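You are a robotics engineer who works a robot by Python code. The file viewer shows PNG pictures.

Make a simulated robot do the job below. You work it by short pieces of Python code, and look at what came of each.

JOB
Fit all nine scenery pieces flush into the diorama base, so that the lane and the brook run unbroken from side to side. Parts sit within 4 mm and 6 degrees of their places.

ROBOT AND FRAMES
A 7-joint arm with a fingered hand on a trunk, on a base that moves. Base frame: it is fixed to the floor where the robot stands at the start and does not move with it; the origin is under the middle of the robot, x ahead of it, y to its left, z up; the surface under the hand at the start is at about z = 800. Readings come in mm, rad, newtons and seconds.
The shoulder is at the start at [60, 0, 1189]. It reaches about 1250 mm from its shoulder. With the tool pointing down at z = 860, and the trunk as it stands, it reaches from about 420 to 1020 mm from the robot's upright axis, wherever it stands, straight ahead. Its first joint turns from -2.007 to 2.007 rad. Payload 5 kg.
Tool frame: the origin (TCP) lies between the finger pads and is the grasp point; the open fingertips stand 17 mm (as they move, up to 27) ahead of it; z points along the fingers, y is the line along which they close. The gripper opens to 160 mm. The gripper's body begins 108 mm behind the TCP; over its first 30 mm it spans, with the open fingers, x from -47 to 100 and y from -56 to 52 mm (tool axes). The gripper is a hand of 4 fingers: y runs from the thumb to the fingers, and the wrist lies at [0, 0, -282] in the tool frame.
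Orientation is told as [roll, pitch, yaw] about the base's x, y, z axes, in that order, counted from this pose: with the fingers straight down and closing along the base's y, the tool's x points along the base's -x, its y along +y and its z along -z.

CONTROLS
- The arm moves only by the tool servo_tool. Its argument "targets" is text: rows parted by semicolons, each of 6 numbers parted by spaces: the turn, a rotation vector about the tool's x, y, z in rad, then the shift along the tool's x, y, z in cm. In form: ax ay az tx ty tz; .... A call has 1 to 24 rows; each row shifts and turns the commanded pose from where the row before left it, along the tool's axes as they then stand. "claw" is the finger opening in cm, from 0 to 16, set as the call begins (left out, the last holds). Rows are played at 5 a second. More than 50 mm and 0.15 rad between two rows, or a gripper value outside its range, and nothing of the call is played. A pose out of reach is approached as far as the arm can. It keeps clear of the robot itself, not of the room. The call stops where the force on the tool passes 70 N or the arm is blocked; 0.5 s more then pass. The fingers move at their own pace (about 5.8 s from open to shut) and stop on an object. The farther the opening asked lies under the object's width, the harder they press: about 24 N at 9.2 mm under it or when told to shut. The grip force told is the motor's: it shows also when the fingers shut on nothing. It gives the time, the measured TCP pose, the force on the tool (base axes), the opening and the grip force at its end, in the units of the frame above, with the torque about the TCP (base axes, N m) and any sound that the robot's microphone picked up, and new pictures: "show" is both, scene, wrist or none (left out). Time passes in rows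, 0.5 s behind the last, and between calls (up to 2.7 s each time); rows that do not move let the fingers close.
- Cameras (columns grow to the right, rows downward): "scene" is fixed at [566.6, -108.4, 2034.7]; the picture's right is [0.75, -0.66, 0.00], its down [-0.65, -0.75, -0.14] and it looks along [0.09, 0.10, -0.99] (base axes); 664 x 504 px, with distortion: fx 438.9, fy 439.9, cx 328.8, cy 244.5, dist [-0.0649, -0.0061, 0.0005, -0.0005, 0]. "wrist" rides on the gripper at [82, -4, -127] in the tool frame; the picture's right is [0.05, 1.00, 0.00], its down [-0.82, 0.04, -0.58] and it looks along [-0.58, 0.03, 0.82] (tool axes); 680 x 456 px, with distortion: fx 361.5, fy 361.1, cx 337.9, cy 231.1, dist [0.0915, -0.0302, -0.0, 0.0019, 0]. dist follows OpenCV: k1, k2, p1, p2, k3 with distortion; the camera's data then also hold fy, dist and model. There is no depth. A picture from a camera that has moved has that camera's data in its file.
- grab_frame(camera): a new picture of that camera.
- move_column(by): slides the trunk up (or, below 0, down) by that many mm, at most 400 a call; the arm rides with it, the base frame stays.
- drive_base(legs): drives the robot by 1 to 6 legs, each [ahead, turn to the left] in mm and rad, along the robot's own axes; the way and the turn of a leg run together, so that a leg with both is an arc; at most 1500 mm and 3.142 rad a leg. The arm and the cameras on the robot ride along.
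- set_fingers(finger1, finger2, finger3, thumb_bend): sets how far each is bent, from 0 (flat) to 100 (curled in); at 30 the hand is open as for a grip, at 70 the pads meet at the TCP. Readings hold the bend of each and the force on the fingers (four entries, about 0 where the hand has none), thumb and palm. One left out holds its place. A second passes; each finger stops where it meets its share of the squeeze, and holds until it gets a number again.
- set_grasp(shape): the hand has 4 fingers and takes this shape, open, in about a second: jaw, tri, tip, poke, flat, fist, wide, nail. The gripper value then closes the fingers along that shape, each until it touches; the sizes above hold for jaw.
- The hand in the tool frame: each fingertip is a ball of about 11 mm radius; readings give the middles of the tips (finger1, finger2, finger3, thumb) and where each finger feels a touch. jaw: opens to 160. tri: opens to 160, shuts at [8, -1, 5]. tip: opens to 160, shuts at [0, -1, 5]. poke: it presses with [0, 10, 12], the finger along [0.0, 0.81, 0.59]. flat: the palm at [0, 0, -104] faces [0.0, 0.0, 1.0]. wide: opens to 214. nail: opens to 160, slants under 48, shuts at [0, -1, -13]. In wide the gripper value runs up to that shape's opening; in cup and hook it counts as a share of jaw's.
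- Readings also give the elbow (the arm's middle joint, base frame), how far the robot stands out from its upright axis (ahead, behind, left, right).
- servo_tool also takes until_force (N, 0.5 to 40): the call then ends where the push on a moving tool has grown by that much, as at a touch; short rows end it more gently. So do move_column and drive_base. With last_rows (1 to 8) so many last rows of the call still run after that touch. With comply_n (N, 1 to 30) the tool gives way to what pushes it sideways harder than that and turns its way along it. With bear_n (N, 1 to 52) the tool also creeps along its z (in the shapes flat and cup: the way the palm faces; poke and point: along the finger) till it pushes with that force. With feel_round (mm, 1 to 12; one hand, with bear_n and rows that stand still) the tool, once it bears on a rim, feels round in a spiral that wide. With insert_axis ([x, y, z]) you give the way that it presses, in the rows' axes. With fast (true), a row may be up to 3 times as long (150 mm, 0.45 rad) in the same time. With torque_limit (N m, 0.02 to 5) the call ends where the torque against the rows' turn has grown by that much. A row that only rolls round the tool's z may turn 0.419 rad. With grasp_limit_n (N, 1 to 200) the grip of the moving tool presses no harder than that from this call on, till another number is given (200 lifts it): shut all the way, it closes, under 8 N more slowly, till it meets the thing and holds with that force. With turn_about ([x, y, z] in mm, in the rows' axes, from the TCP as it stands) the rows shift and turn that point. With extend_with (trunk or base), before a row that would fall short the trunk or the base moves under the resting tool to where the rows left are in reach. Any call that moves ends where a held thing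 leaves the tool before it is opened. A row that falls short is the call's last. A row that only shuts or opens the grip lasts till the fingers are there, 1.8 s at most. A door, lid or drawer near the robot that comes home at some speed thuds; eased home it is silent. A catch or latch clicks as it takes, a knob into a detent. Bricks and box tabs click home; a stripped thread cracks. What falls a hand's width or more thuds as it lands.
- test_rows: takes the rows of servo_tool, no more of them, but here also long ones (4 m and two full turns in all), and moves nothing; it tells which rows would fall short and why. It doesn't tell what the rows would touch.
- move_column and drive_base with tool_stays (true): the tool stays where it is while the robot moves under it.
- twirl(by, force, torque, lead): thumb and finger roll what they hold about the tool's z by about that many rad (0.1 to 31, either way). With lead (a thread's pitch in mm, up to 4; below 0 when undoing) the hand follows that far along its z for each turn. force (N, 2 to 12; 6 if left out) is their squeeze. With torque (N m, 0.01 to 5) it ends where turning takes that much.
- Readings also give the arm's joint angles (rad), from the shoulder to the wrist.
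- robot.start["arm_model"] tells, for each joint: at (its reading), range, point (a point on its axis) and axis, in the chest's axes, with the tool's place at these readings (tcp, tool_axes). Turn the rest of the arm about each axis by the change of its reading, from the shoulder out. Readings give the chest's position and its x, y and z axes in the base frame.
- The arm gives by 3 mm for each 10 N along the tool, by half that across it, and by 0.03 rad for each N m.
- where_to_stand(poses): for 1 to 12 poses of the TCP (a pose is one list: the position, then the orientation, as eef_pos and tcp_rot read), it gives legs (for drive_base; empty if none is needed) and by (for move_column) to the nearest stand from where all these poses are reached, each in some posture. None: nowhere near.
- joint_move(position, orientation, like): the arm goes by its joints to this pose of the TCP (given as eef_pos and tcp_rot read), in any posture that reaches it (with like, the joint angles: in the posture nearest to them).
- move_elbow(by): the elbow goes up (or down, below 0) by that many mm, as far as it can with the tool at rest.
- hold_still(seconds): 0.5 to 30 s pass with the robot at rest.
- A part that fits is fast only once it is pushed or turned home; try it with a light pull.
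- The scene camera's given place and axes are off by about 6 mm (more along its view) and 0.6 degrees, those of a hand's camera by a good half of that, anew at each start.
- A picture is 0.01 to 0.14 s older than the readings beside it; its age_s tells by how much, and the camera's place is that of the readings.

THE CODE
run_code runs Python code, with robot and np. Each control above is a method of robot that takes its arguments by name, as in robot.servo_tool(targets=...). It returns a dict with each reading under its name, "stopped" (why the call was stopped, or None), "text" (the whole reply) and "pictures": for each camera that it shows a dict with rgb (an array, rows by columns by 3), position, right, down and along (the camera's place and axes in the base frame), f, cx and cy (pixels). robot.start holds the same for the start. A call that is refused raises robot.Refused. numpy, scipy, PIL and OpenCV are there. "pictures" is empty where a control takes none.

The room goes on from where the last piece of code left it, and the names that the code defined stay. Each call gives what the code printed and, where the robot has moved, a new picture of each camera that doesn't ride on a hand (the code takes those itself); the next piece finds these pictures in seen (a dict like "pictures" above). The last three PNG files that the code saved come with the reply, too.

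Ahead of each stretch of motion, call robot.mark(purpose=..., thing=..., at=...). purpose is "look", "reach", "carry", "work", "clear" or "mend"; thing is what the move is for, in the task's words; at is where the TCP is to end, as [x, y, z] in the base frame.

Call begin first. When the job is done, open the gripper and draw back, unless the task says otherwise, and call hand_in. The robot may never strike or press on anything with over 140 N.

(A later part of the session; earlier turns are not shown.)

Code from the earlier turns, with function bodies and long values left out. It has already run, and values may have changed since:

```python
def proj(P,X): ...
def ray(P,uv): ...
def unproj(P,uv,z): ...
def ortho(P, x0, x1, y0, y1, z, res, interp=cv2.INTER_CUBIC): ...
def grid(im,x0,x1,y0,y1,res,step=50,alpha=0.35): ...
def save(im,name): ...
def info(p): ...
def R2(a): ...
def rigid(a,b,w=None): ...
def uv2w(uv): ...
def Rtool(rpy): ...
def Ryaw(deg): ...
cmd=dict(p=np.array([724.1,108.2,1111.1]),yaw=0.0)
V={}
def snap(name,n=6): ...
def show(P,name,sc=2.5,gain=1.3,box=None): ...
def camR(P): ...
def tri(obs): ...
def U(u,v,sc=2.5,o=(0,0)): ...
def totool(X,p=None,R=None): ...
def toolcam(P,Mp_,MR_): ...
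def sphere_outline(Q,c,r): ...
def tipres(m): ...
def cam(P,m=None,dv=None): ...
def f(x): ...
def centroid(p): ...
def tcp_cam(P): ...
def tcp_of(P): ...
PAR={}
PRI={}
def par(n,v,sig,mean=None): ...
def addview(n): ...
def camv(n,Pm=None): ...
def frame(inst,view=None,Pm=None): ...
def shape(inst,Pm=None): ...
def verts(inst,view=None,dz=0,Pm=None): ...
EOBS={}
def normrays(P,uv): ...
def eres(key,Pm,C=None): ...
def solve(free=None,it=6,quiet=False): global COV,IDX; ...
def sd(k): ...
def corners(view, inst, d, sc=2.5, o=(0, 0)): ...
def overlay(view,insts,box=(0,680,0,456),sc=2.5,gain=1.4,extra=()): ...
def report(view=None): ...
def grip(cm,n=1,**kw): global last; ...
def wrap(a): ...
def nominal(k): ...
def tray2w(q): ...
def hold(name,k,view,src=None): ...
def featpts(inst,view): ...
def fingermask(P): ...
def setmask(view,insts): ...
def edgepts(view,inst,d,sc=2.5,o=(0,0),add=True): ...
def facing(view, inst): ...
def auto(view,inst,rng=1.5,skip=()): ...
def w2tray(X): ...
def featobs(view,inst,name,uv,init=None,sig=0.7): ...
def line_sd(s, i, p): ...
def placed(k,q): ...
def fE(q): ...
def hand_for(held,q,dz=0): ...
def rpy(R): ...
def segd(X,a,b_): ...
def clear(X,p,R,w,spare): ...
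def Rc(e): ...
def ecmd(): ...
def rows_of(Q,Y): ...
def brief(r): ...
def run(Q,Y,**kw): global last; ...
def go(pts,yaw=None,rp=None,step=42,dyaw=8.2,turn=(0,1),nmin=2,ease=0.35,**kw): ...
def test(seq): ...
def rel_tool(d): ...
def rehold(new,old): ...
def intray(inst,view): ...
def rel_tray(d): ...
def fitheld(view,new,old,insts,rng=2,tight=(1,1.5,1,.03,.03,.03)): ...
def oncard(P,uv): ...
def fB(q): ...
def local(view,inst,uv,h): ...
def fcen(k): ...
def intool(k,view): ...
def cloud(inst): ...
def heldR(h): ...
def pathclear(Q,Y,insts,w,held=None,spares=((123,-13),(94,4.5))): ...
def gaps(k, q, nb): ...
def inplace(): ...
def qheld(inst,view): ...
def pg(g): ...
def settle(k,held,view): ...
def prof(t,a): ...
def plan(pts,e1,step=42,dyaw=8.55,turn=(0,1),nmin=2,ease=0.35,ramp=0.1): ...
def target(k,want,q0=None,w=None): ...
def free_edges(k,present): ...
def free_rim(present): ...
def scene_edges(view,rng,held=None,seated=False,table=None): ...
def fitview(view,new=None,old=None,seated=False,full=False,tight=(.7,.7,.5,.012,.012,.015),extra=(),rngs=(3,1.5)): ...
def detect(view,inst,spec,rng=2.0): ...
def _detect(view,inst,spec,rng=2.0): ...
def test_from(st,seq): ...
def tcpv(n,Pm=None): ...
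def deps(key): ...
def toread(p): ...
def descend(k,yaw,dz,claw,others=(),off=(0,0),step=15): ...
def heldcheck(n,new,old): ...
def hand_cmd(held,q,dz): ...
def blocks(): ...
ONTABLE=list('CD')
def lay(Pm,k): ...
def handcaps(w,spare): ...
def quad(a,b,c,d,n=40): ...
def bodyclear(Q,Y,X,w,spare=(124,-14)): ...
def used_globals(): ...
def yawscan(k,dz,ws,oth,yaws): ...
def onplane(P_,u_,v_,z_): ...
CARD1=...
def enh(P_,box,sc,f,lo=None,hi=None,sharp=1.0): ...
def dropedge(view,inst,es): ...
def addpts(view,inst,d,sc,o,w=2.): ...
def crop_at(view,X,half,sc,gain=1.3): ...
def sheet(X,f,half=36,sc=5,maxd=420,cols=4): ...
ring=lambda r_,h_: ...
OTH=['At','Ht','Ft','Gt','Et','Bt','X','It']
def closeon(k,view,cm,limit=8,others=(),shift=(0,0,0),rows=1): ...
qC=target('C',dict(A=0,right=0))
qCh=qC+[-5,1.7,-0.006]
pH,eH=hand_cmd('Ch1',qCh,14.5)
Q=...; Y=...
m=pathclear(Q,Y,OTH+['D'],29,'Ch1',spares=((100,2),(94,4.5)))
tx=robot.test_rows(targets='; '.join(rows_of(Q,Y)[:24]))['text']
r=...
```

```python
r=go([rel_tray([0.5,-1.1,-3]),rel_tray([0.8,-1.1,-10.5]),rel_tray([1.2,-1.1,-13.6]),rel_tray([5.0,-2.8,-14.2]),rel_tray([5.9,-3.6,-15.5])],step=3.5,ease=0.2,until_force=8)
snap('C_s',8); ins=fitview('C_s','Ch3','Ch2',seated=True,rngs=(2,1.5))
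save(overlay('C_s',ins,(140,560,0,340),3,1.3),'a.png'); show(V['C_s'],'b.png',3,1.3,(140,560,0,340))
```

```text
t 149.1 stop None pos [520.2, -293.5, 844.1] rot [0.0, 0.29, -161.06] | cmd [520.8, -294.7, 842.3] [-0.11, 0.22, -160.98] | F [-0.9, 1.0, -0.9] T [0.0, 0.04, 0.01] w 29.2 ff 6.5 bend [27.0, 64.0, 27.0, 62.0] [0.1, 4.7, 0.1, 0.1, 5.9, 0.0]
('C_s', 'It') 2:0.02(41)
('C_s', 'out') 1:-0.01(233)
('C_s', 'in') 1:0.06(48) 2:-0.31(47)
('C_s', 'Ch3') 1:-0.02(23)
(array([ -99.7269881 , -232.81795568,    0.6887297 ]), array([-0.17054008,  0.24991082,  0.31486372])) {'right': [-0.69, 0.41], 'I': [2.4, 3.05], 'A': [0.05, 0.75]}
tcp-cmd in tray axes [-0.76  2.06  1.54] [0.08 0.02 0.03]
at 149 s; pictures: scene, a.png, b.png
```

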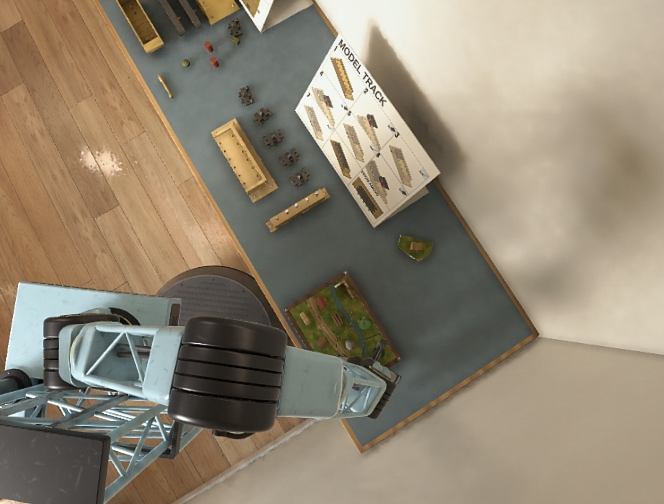

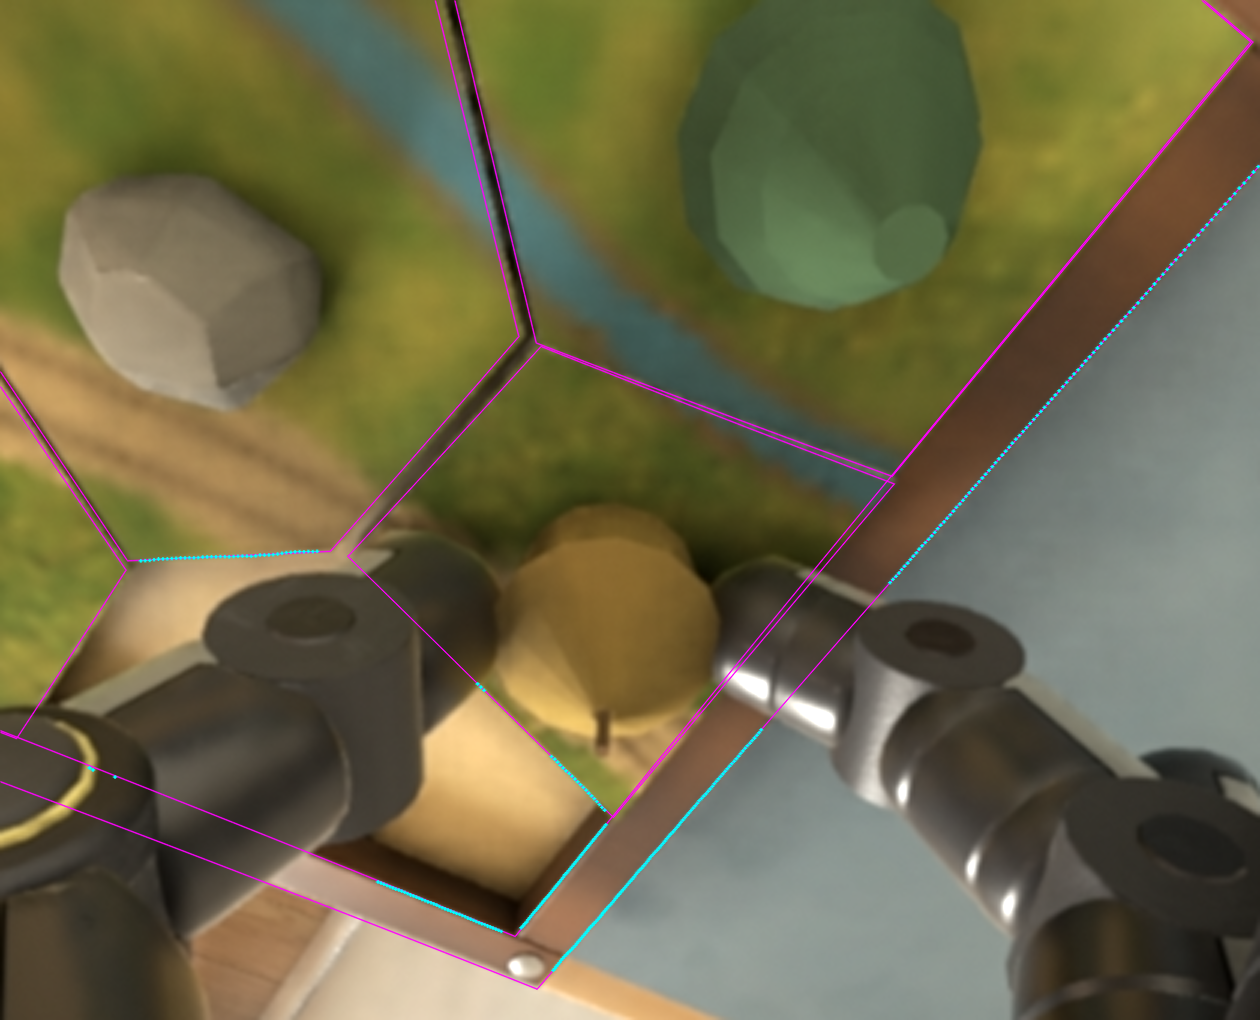

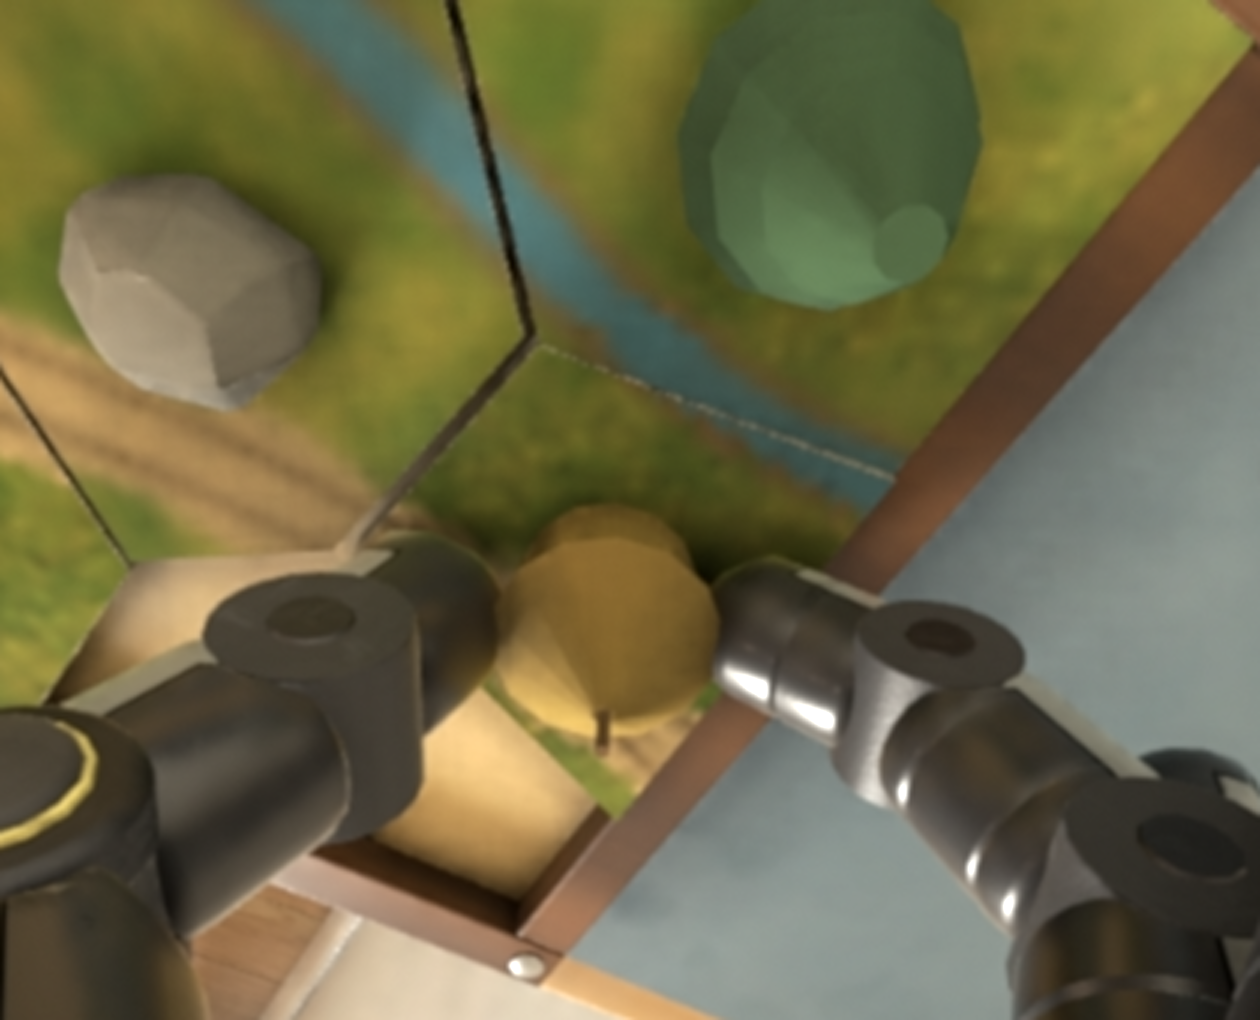

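```python
robot.mark(purpose='clear',thing='scenery piece with the haystack',at=[520,-294,940])
p=rel_tray([-0.2,0.8,-0.6]); r=run(np.array([cmd['p'],p,p,p]),np.array([ecmd()]*4),claw=4.7)
snap('C_r',8); settle('C','Ch3','C_s'); PAR['p:Ct'][:]=qheld('Ch3','C_s'); PRI['p:Ct'][1][:]=[.7,.7,.01]; ins=fitview('C_r',rngs=(2,1.5),extra=['p:Ct'])
print(PAR['p:Ct'],pg(gaps('C',PAR['p:Ct'],inplace())))
save(overlay('C_r',ins,(140,560,0,340),3,1.3),'a.png'); show(V['C_r'],'b.png',2,1.2)
OTH=['At','Ht','Ft','Gt','Et','Bt','X','It','Ct']
cD=toread([*fcen('D'),PAR['zt'][0]+25]); print(cD)
Q3=np.linspace(cD+[0,0,70],cD,5); Y3=np.array([[0,0,45.]]*5); print(bodyclear(Q3,Y3,CARD1,45))
test([((520,-294,930),-161),((620,-250,950),-100),((760,-190,940),-20),((858,-148,900),45),((858,-148,835),45),((760,-190,940),-20),((620,-250,950),-100),((470,-265,940),-178),((470,-265,849),-178)])
```

```text
t 150.1 stop None pos [519.8, -292.4, 841.9] rot [0.0, 0.29, -161.06] | cmd [520.7, -293.9, 841.7] [-0.11, 0.22, -160.98] | F [0.1, 0.4, 0.8] T [-0.04, 0.0, -0.02] w 40.7 ff 0.0 bend [22.0, 60.0, 23.0, 60.0] [0.0, 0.0, 0.1, 0.0, 0.3, 0.1]
('C_r', 'It') 2:-0.03(26)
('C_r', 'Ct') 1:0.01(30)
('C_r', 'out') 1:0.02(233)
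('C_r', 'in') 1:0.20(48) 2:-0.49(47)
tcp-cmd in tray axes [0.15 1.88 1.  ] [ 0.12  0.03 -0.01]
[ -99.46867662 -232.91527127    0.01228995] {'right': [-0.53, 0.03], 'I': [2.6, 2.94], 'A': [-0.04, 0.28]}
[ 858.19839676 -148.97413733  834.67126266]
(26.2, 'f3', 4.0)
every row is in reach
fingertips at the last pose, as now bent (base frame): [[502.0, -365.0, 850.0], [470.0, -294.0, 844.0], [442.0, -366.0, 849.0], [468.0, -228.0, 846.0]]
at 150 s; pictures: scene, a.png, b.png
```

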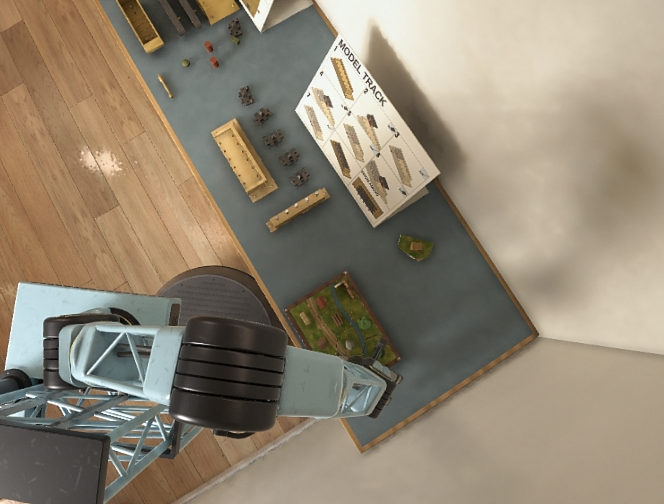

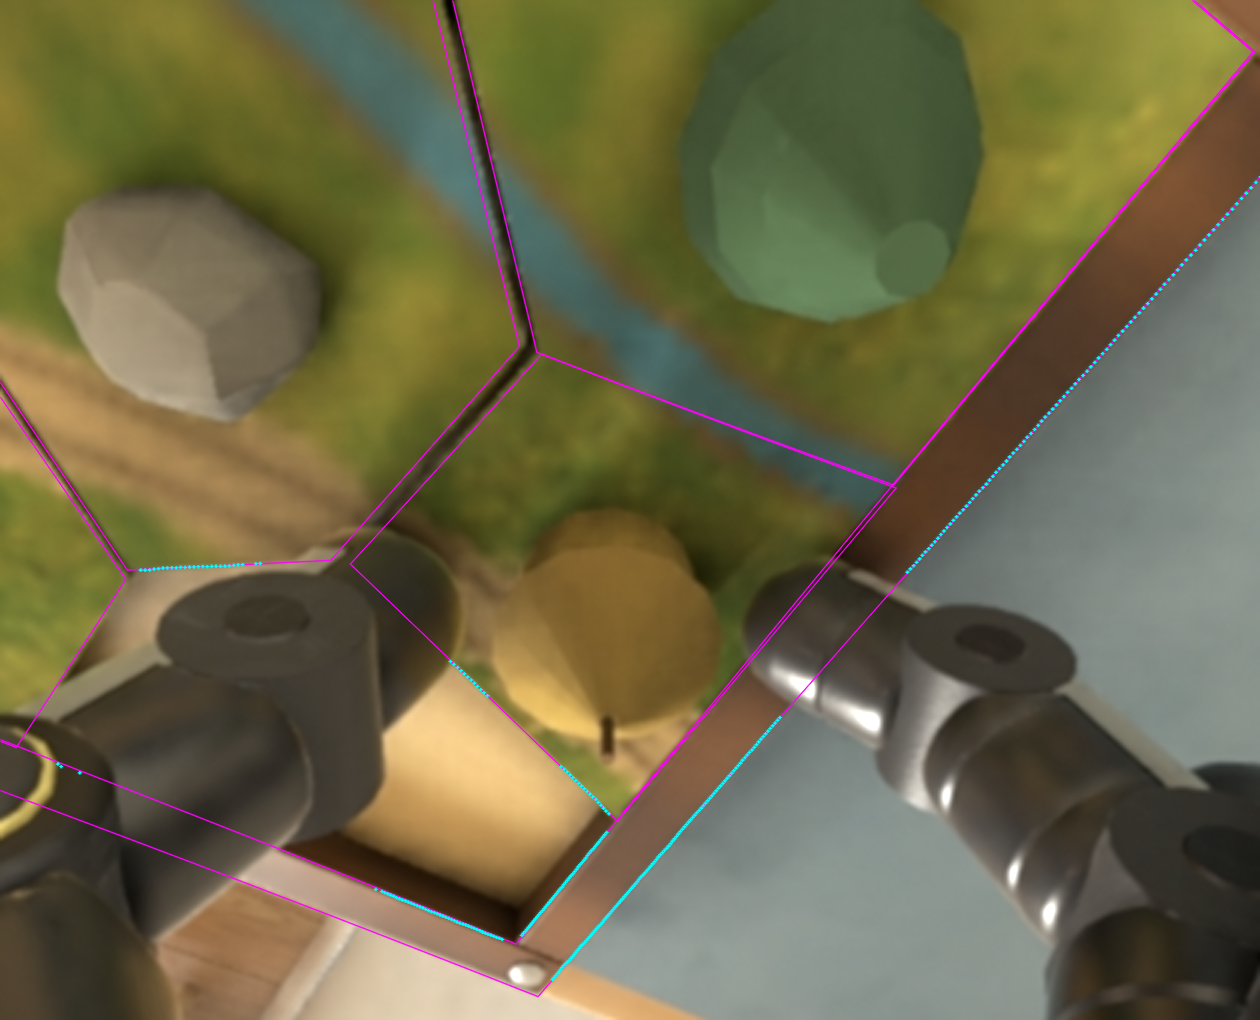

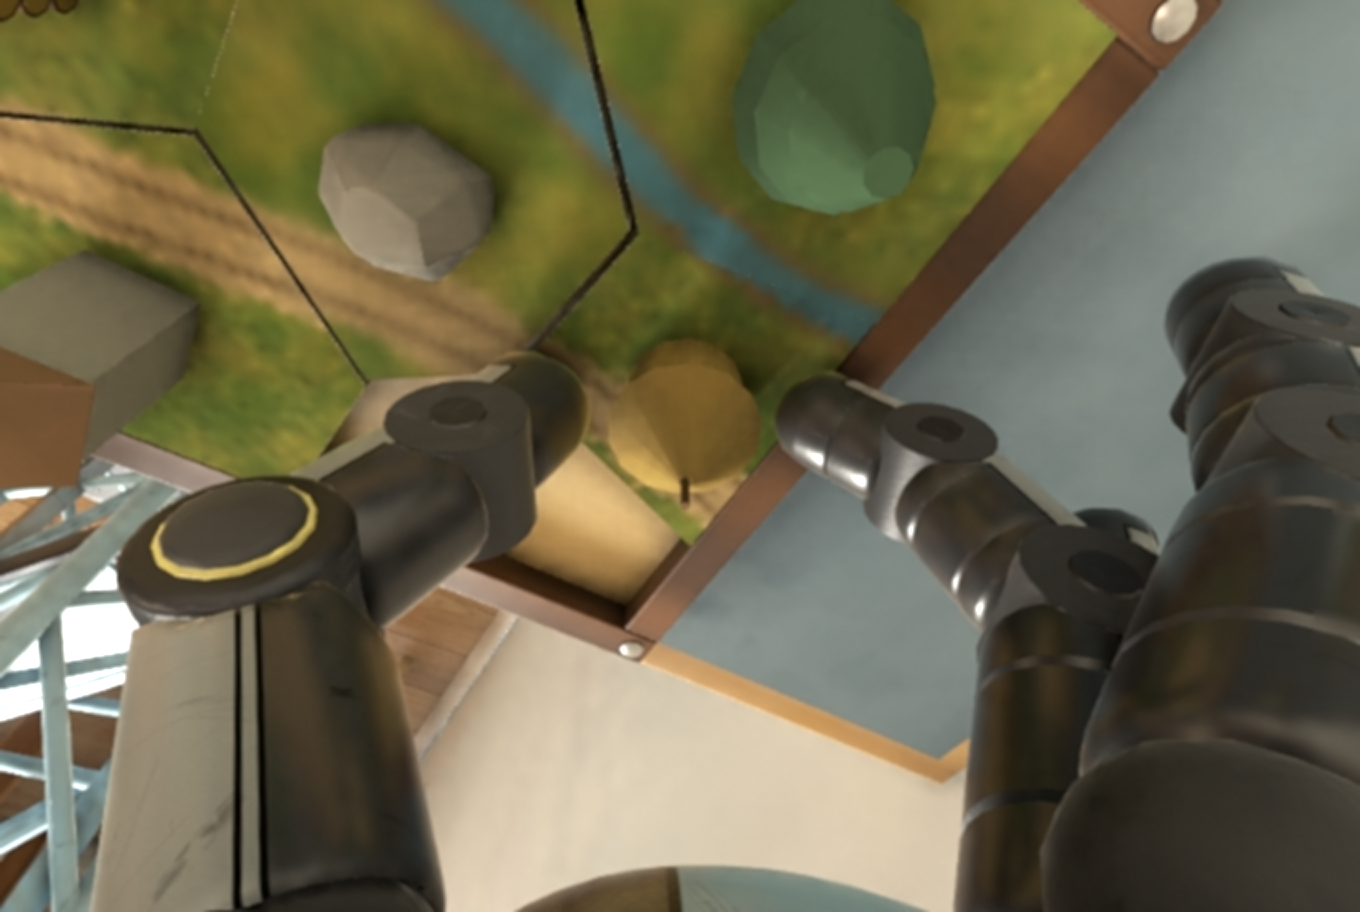

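```python
p0=cmd['p'].copy()
Q1,Y1=plan([p0+[-0.5,1,45],p0+[-0.5,1,95],(532,-288,957)],(0,0,-130),step=19,turn=(.5,1),ease=.35)
m=pathclear(Q1,Y1,OTH,47,spares=((123,-13),(100,2)))
if m>3: r=run(Q1,Y1)
snap('over6',12); ins=fitview('over6',rngs=(2,1.5)); solve(it=2); scene_edges('over6',1.2); report(['over6'])
save(overlay('over6',ins,sc=2,gain=1.2),'a.png'); save(overlay('over6',ins,(170,410,50,240),5.5,1.2),'b.png')
```

```text
rows 10 {'At': (38.7, 'f2', 0.3), 'Ht': (77.1, 'th', 0.0), 'Ft': (80.3, 'th', 0.0), 'Gt': (43.4, 'th', 0.0), 'Et': (128.1, 'th', 0.0), 'Bt': (117.6, 'th', 0.0), 'X': (151.6, 'th', 0.0), 'It': (17.6, 'th', 0.0), 'Ct': (4.9, 'th', 0.0)}
t 152.6 stop None pos [531.1, -285.5, 959.7] rot [0.11, -0.17, -130.35] | cmd [532.0, -288.0, 957.0] [0.0, 0.0, -130.0] | F [-0.3, 0.0, 0.0] T [-0.01, -0.01, 0.01] w 47.7 ff 0.0 bend [2.0, 58.0, 2.0, 58.0] [0.0, 0.0, 0.0, 0.0, 0.0, 0.1]
('over6', 'Gt') 2:-0.07(35)
('over6', 'It') 2:-0.05(27)
('over6', 'Ct') 1:-0.20(49)
('over6', 'out') 0:-0.63(46) 1:0.15(145) 2:1.32(179)
('over6', 'in') 1:0.31(12) 2:-0.25(88)
tcp-cmd in tray axes [0.5  1.97 1.11] [ 0.12 -0.22 -0.23]
cost 656.2 mount [ 3.5466 -1.2274 -4.6515  0.0063 -0.0042  0.0022] zt [809.7] th [8.4] zb [823.6]
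('over6', 'Gt') 2:-0.01(35)
('over6', 'It') 2:-0.11(27)
('over6', 'Ct') 1:-0.07(52)
('over6', 'out') 0:-0.38(46) 1:0.12(145) 2:1.11(179)
('over6', 'in') 1:0.26(12) 2:-0.41(88)
at 153 s; pictures: scene, a.png, b.png
```

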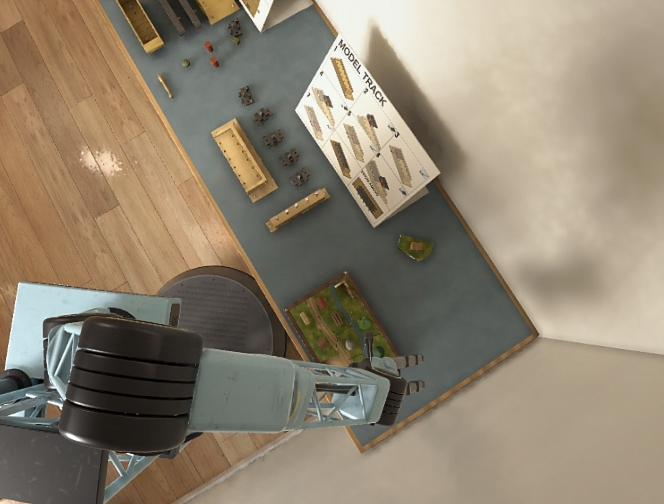

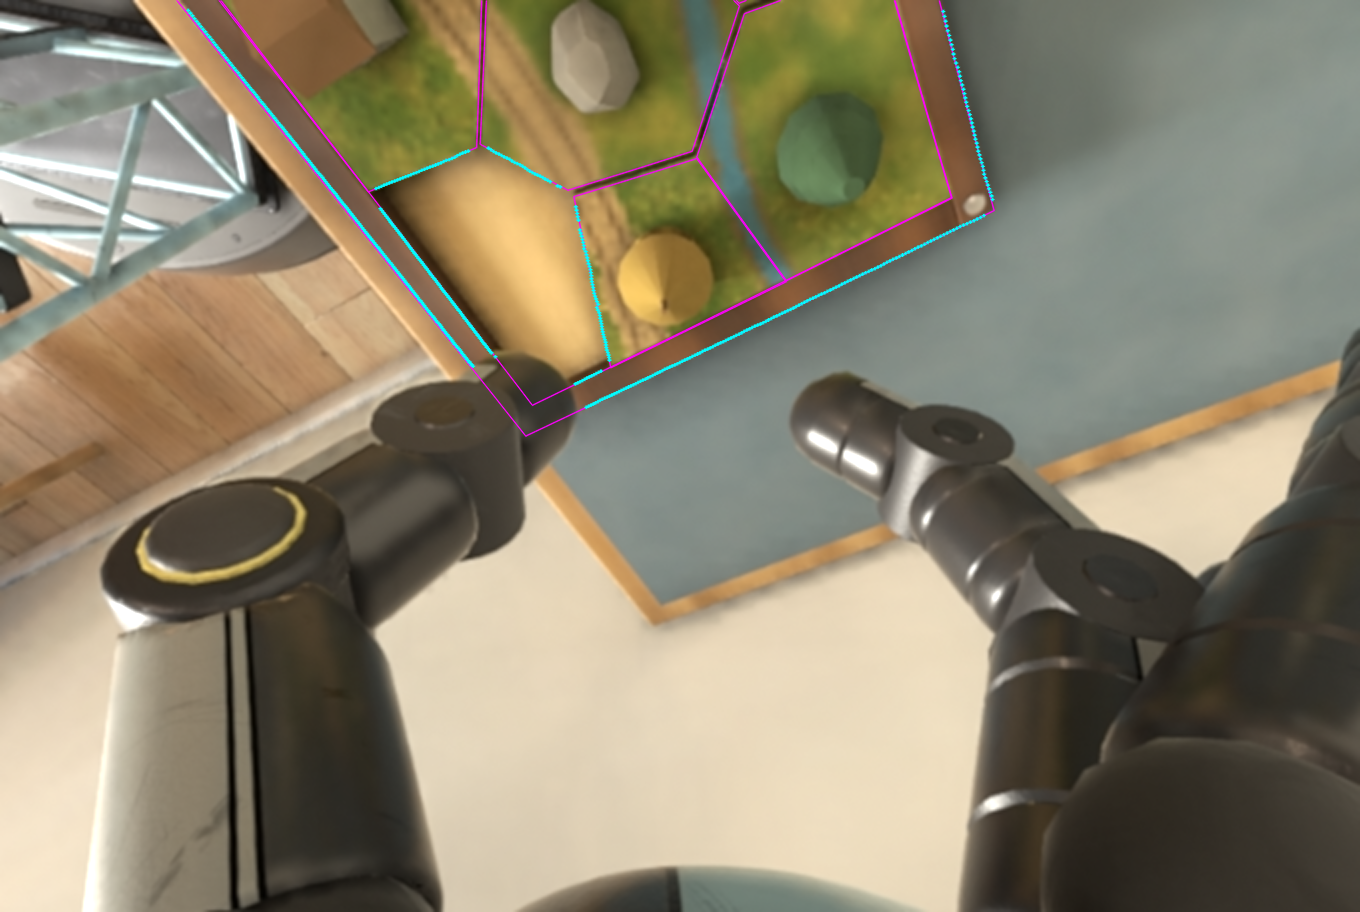

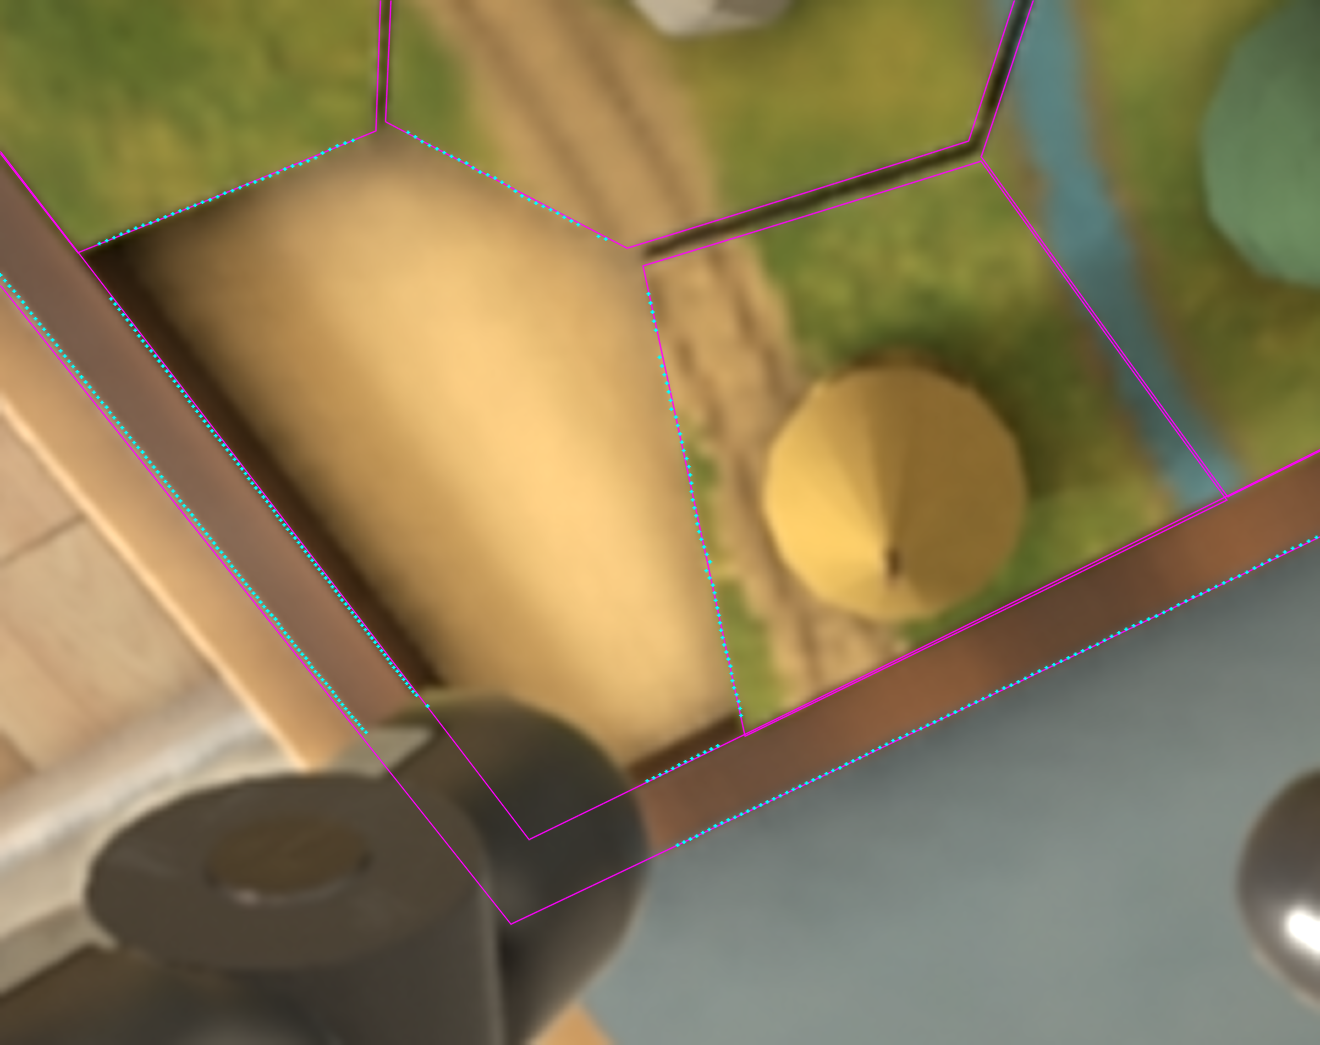

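```python
robot.mark(purpose='reach',thing='scenery piece with the crates',at=[858,-149,835])
Q,Y=plan([(690,-262,960),(825,-205,935),(856,-153,895)],(0,0,44),step=30,turn=(0,1),ease=.25,ramp=.12)
m=pathclear(Q,Y,OTH+['D'],47,spares=((123,-13),)); c1=bodyclear(Q,Y,CARD1,47); tx=robot.test_rows(targets='; '.join(rows_of(Q,Y)[:24]))['text']; print(c1,tx)
if m>15 and c1[0]>25 and len(Q)<=25 and tx.startswith('every'):
    r=run(Q,Y,claw=4.3); snap('D_h',12); addview('D_h'); setmask('D_h',['D'])
    for g_ in (3,2,1.5): auto('D_h','D',g_); solve(['v:D_h'],quiet=True)
    report(['D_h']); print(intool('D','D_h')); save(overlay('D_h',['D'],sc=2,gain=1.2),'a.png'); save(overlay('D_h',['D'],(250,450,50,230),6,1.2),'b.png')
```

```text
rows 24 {'At': (59.8, 'f2', 3.6), 'Ht': (77.4, 'th', 8.4), 'Ft': (136.8, 'th', 5.5), 'Gt': (106.0, 'th', 0.0), 'Et': (170.7, 'f1', 24.0), 'Bt': (173.6, 'th', 0.0), 'X': (101.1, 'f1', 24.0), 'It': (94.7, 'th', 4.5), 'Ct': (76.0, 'th', 3.9), 'D': (46.1, 'f2', 24.0)}
(33.3, 'f3', 19.1) every row is in reach
fingertips at the last pose, as now bent (base frame): [[748.0, -84.0, 911.0], [832.0, -128.0, 890.0], [790.0, -42.0, 911.0], [881.0, -180.0, 892.0]]
t 157.8 stop None pos [855.3, -152.5, 897.0] rot [0.0, 0.06, 43.72] | cmd [856.0, -153.0, 895.0] [0.0, 0.0, 44.0] | F [-0.3, -0.8, 0.7] T [0.04, 0.01, -0.03] w 42.6 ff 0.1 bend [2.0, 60.0, 2.0, 59.0] [0.0, 0.0, 0.0, 0.0, 0.0, 0.1]
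('D_h', 'D') 0:-0.02(74) 1:-0.16(39) 2:0.49(31) 3:-0.35(71) 4:-0.11(26)
[-3.93  1.26 86.28]
at 158 s; pictures: scene, a.png, b.png
```

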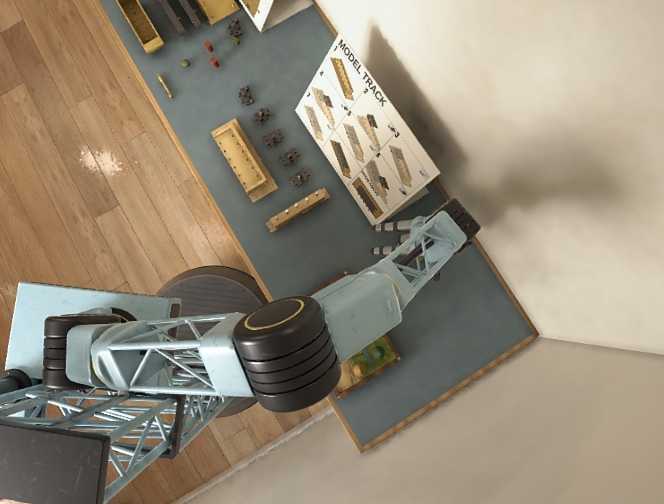

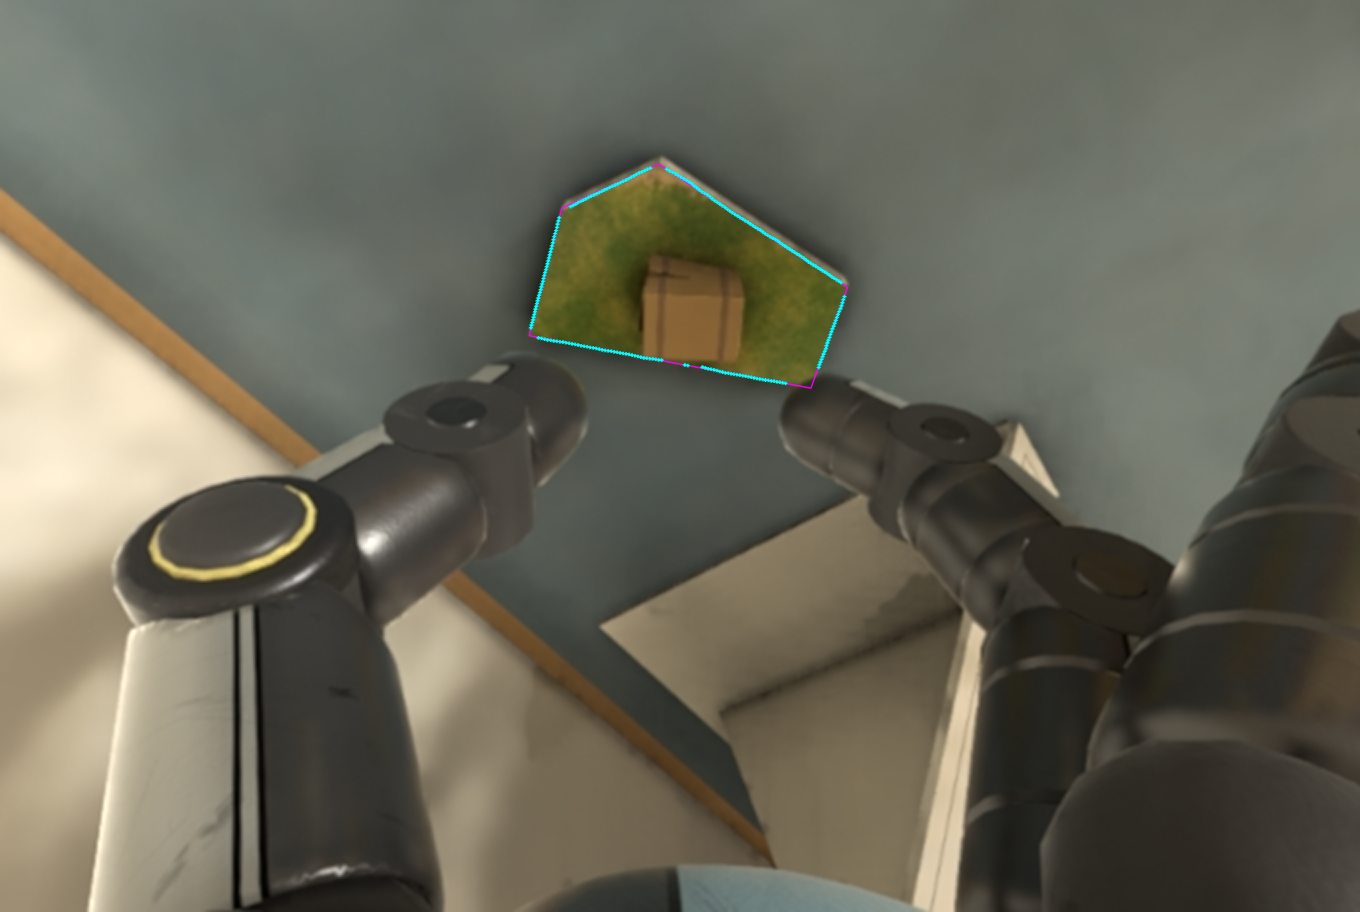

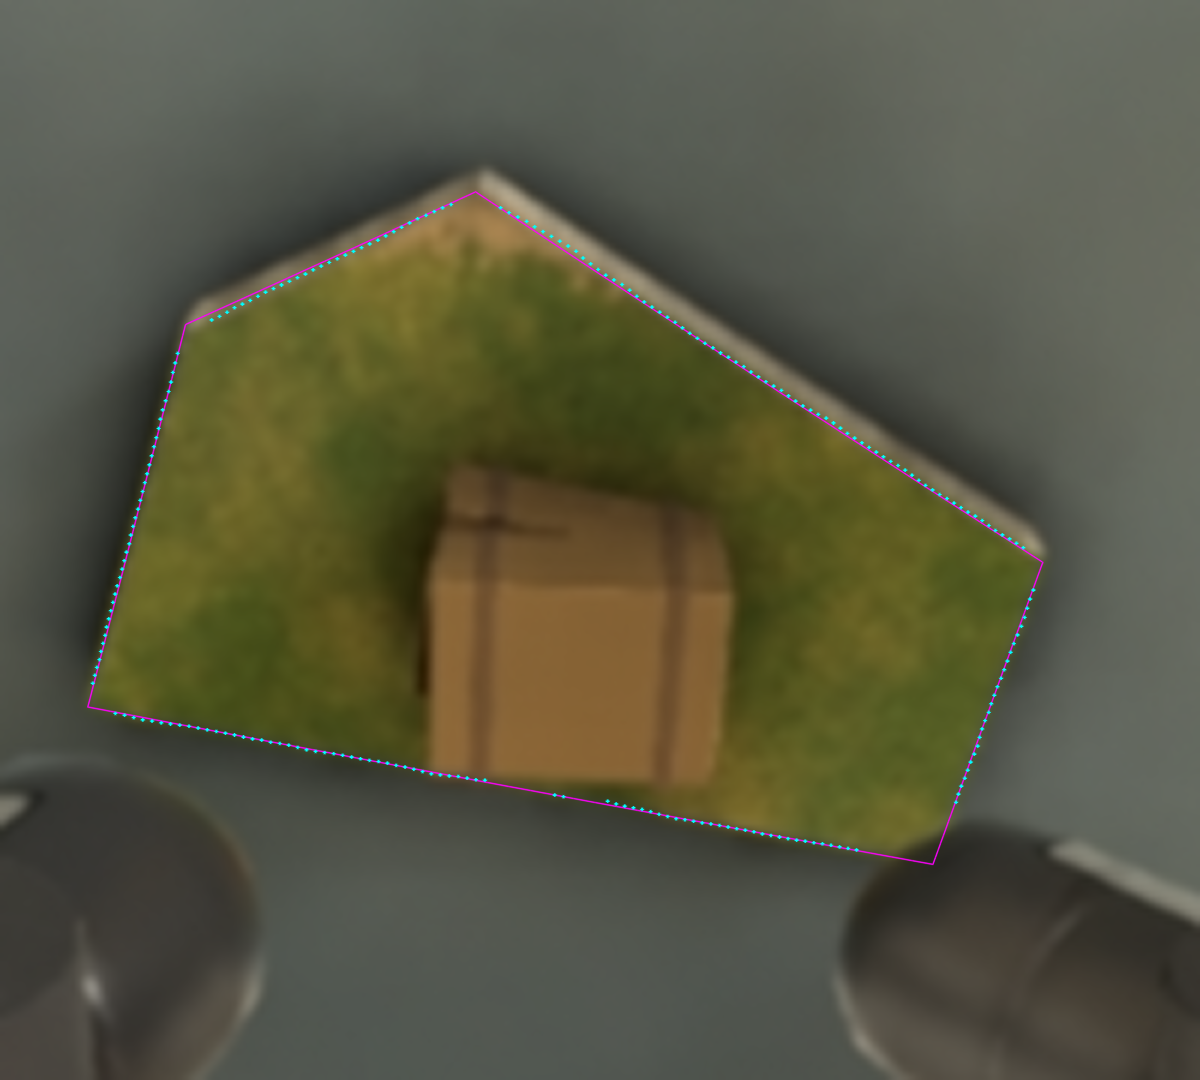

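```python
for (v_,i_),o_ in EOBS.items():
    if i_=='D' and v_!='D_h': o_['w']=o_['w']*0.25
solve(it=2); auto('D_h','D',1.2); solve(['v:D_h','s:D','p:D'],quiet=True); report(['D_h']); print(info(shape('D')))
T4=unproj(camv('D_h'),[U(*u_,6,(250,50)) for u_ in [(429,582),(735,593),(714,787),(431,775)]],PAR['zt'][0]+26)
angs=[np.degrees(np.arctan2(*(T4[(i+1)%4]-T4[i])[1::-1]))%90 for i in range(4)]; lens=[np.linalg.norm(T4[(i+1)%4]-T4[i]) for i in range(4)]; off=T4.mean(0)[:2]-fcen('D'); print(np.round(angs,1),np.round(lens,1),off)
ywD=float(np.average(angs,weights=np.square(lens))); print(ywD)
d=descend('D',ywD+0.2,25.0,4.2,off=off*0.5,step=15)
```

```text
cost 582.9 mount [ 3.5669 -1.2725 -4.6679  0.0061 -0.0043  0.0021] zt [809.7] th [8.3] zb [823.6]
('D_h', 'D') 0:-0.01(74) 1:-0.03(39) 2:0.15(32) 3:-0.14(70) 4:-0.01(26)
v0<90> 96.9 v1<82> 43.1 v2<133> 31.7 v3<125> 68.9 v4<110> 36.8
[44.5 44.1 44.1 45.6] [28.6 20.2 28.  20. ] [-0.83595822  0.98003675]
44.48518804665467
t 159.6 stop None pos [858.1, -148.8, 834.6] rot [0.11, 0.0, 44.29] | cmd [857.9, -148.3, 834.6] [0.0, 0.0, 44.69] | F [0.5, 0.0, -0.5] T [0.0, -0.02, 0.0] w 42.6 ff 0.2 bend [2.0, 60.0, 2.0, 59.0] [0.0, 0.0, 0.1, 0.1, 0.0, 0.1]
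('D_l', 'D') 0:0.16(35) 1:-0.30(23) 2:0.47(43) 3:-0.10(92)
centre in tool [ 0.22 -1.05 25.19]
at 160 s; pictures: scene, a.png
```

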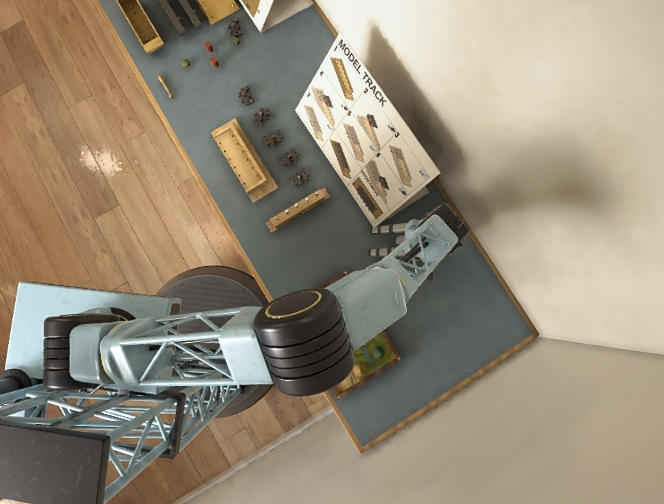

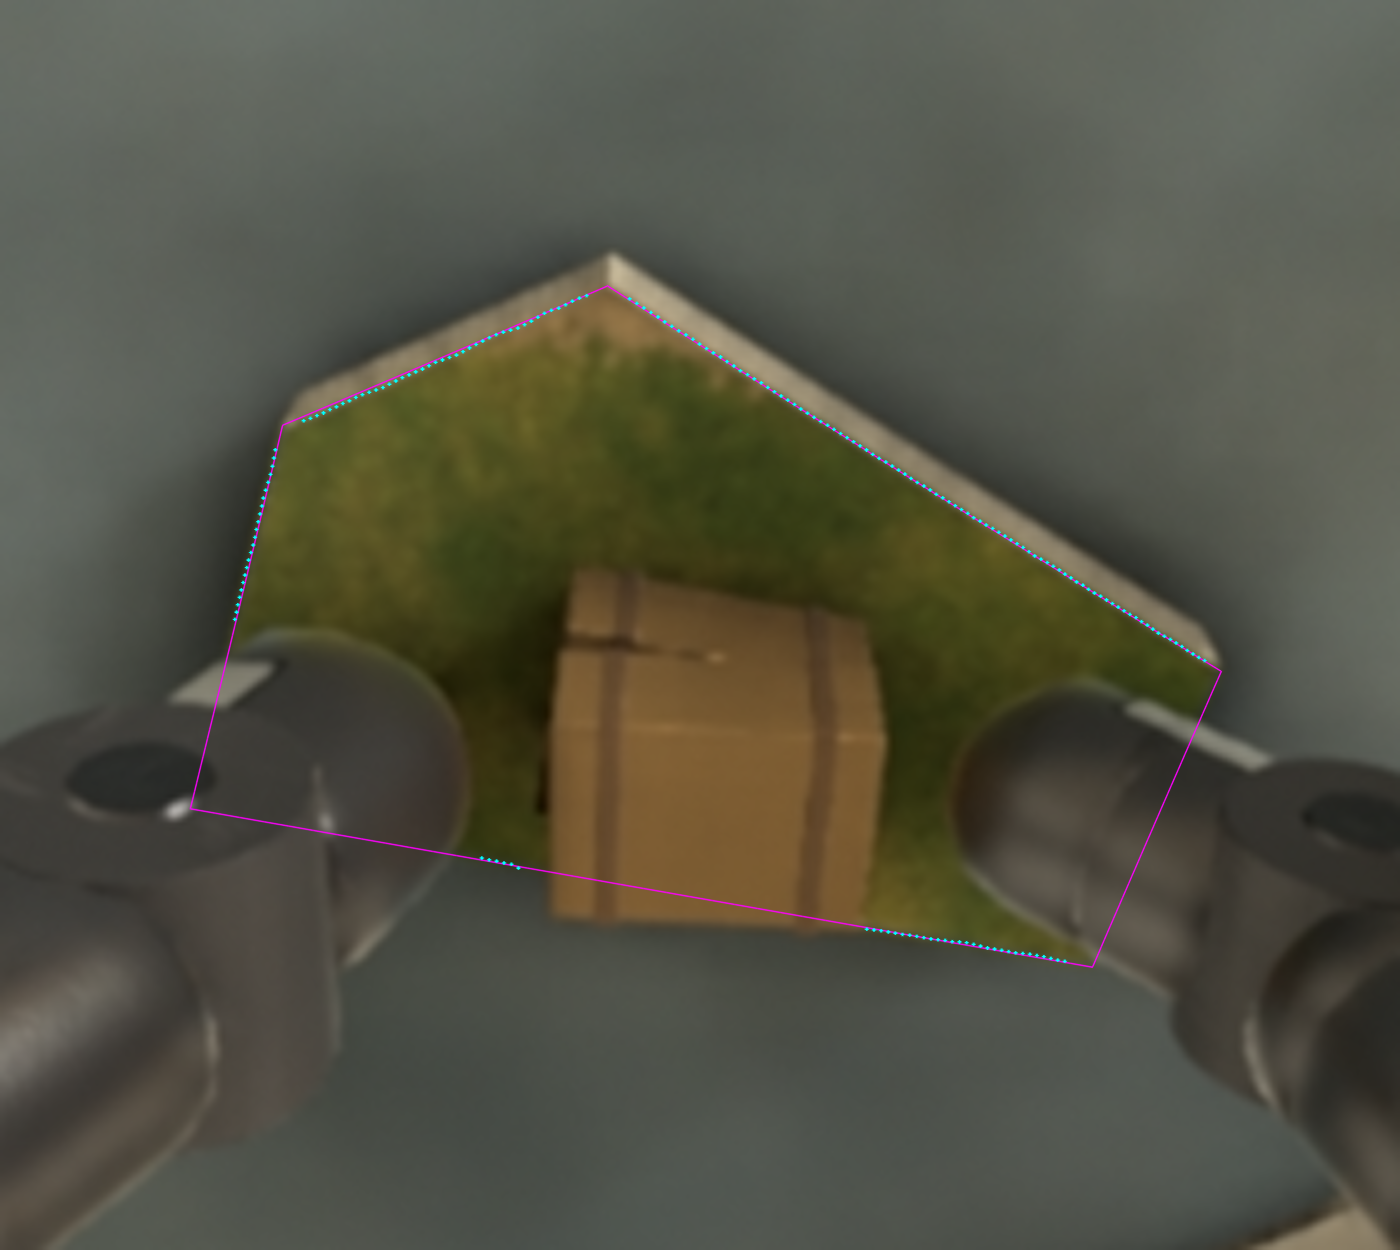

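```python
solve(it=2); report(['D_h','D_l']); print(info(shape('D')),intool('D','D_l'))
closeon('D','D_l',1.8,limit=9,rows=6)
```

```text
cost 589.5 mount [ 3.5816 -1.2603 -4.6827  0.0061 -0.0044  0.0021] zt [809.7] th [8.3] zb [823.6]
('D_h', 'D') 0:-0.05(74) 1:0.04(39) 2:-0.22(32) 3:-0.06(70) 4:0.01(26)
('D_l', 'D') 0:0.05(35) 1:-0.08(23) 2:0.10(43) 3:-0.01(92)
v0<90> 97.0 v1<82> 42.6 v2<133> 32.3 v3<125> 68.7 v4<110> 36.8 [ 0.19 -1.06 25.27]
t 162.1 stop None pos [858.1, -148.9, 834.9] rot [0.06, 0.0, 44.29] | cmd [857.9, -148.3, 834.6] [0.0, 0.0, 44.69] | F [-0.4, -0.6, 0.5] T [0.04, 0.0, -0.03] w 25.8 ff 8.7 bend [20.0, 64.0, 22.0, 64.0] [0.1, 7.1, 0.0, 0.0, 7.0, 0.0]
['mean force: [0.1, -0.09, 0.06]', 'fingertips: [[30.6, 102.1, 1.5], [-0.3, 22.0, 6.6], [-29.8, 101.3, 1.7], [-0.1, -24.1, 4.4]]', 'touch: [-, [0.1, 14.0, 6.7], -, [-0.5, -14.2, 3.4]]']
('D_g', 'Dh') 0:-0.14(11) 1:-0.04(30) 2:0.04(43) 3:-0.02(91) 4:-0.02(5)
[ 0.85500184 -0.16706304 25.22823645] [ -0.7334476   -0.40662005 170.29979502]
at 162 s; pictures: scene, b.png
```

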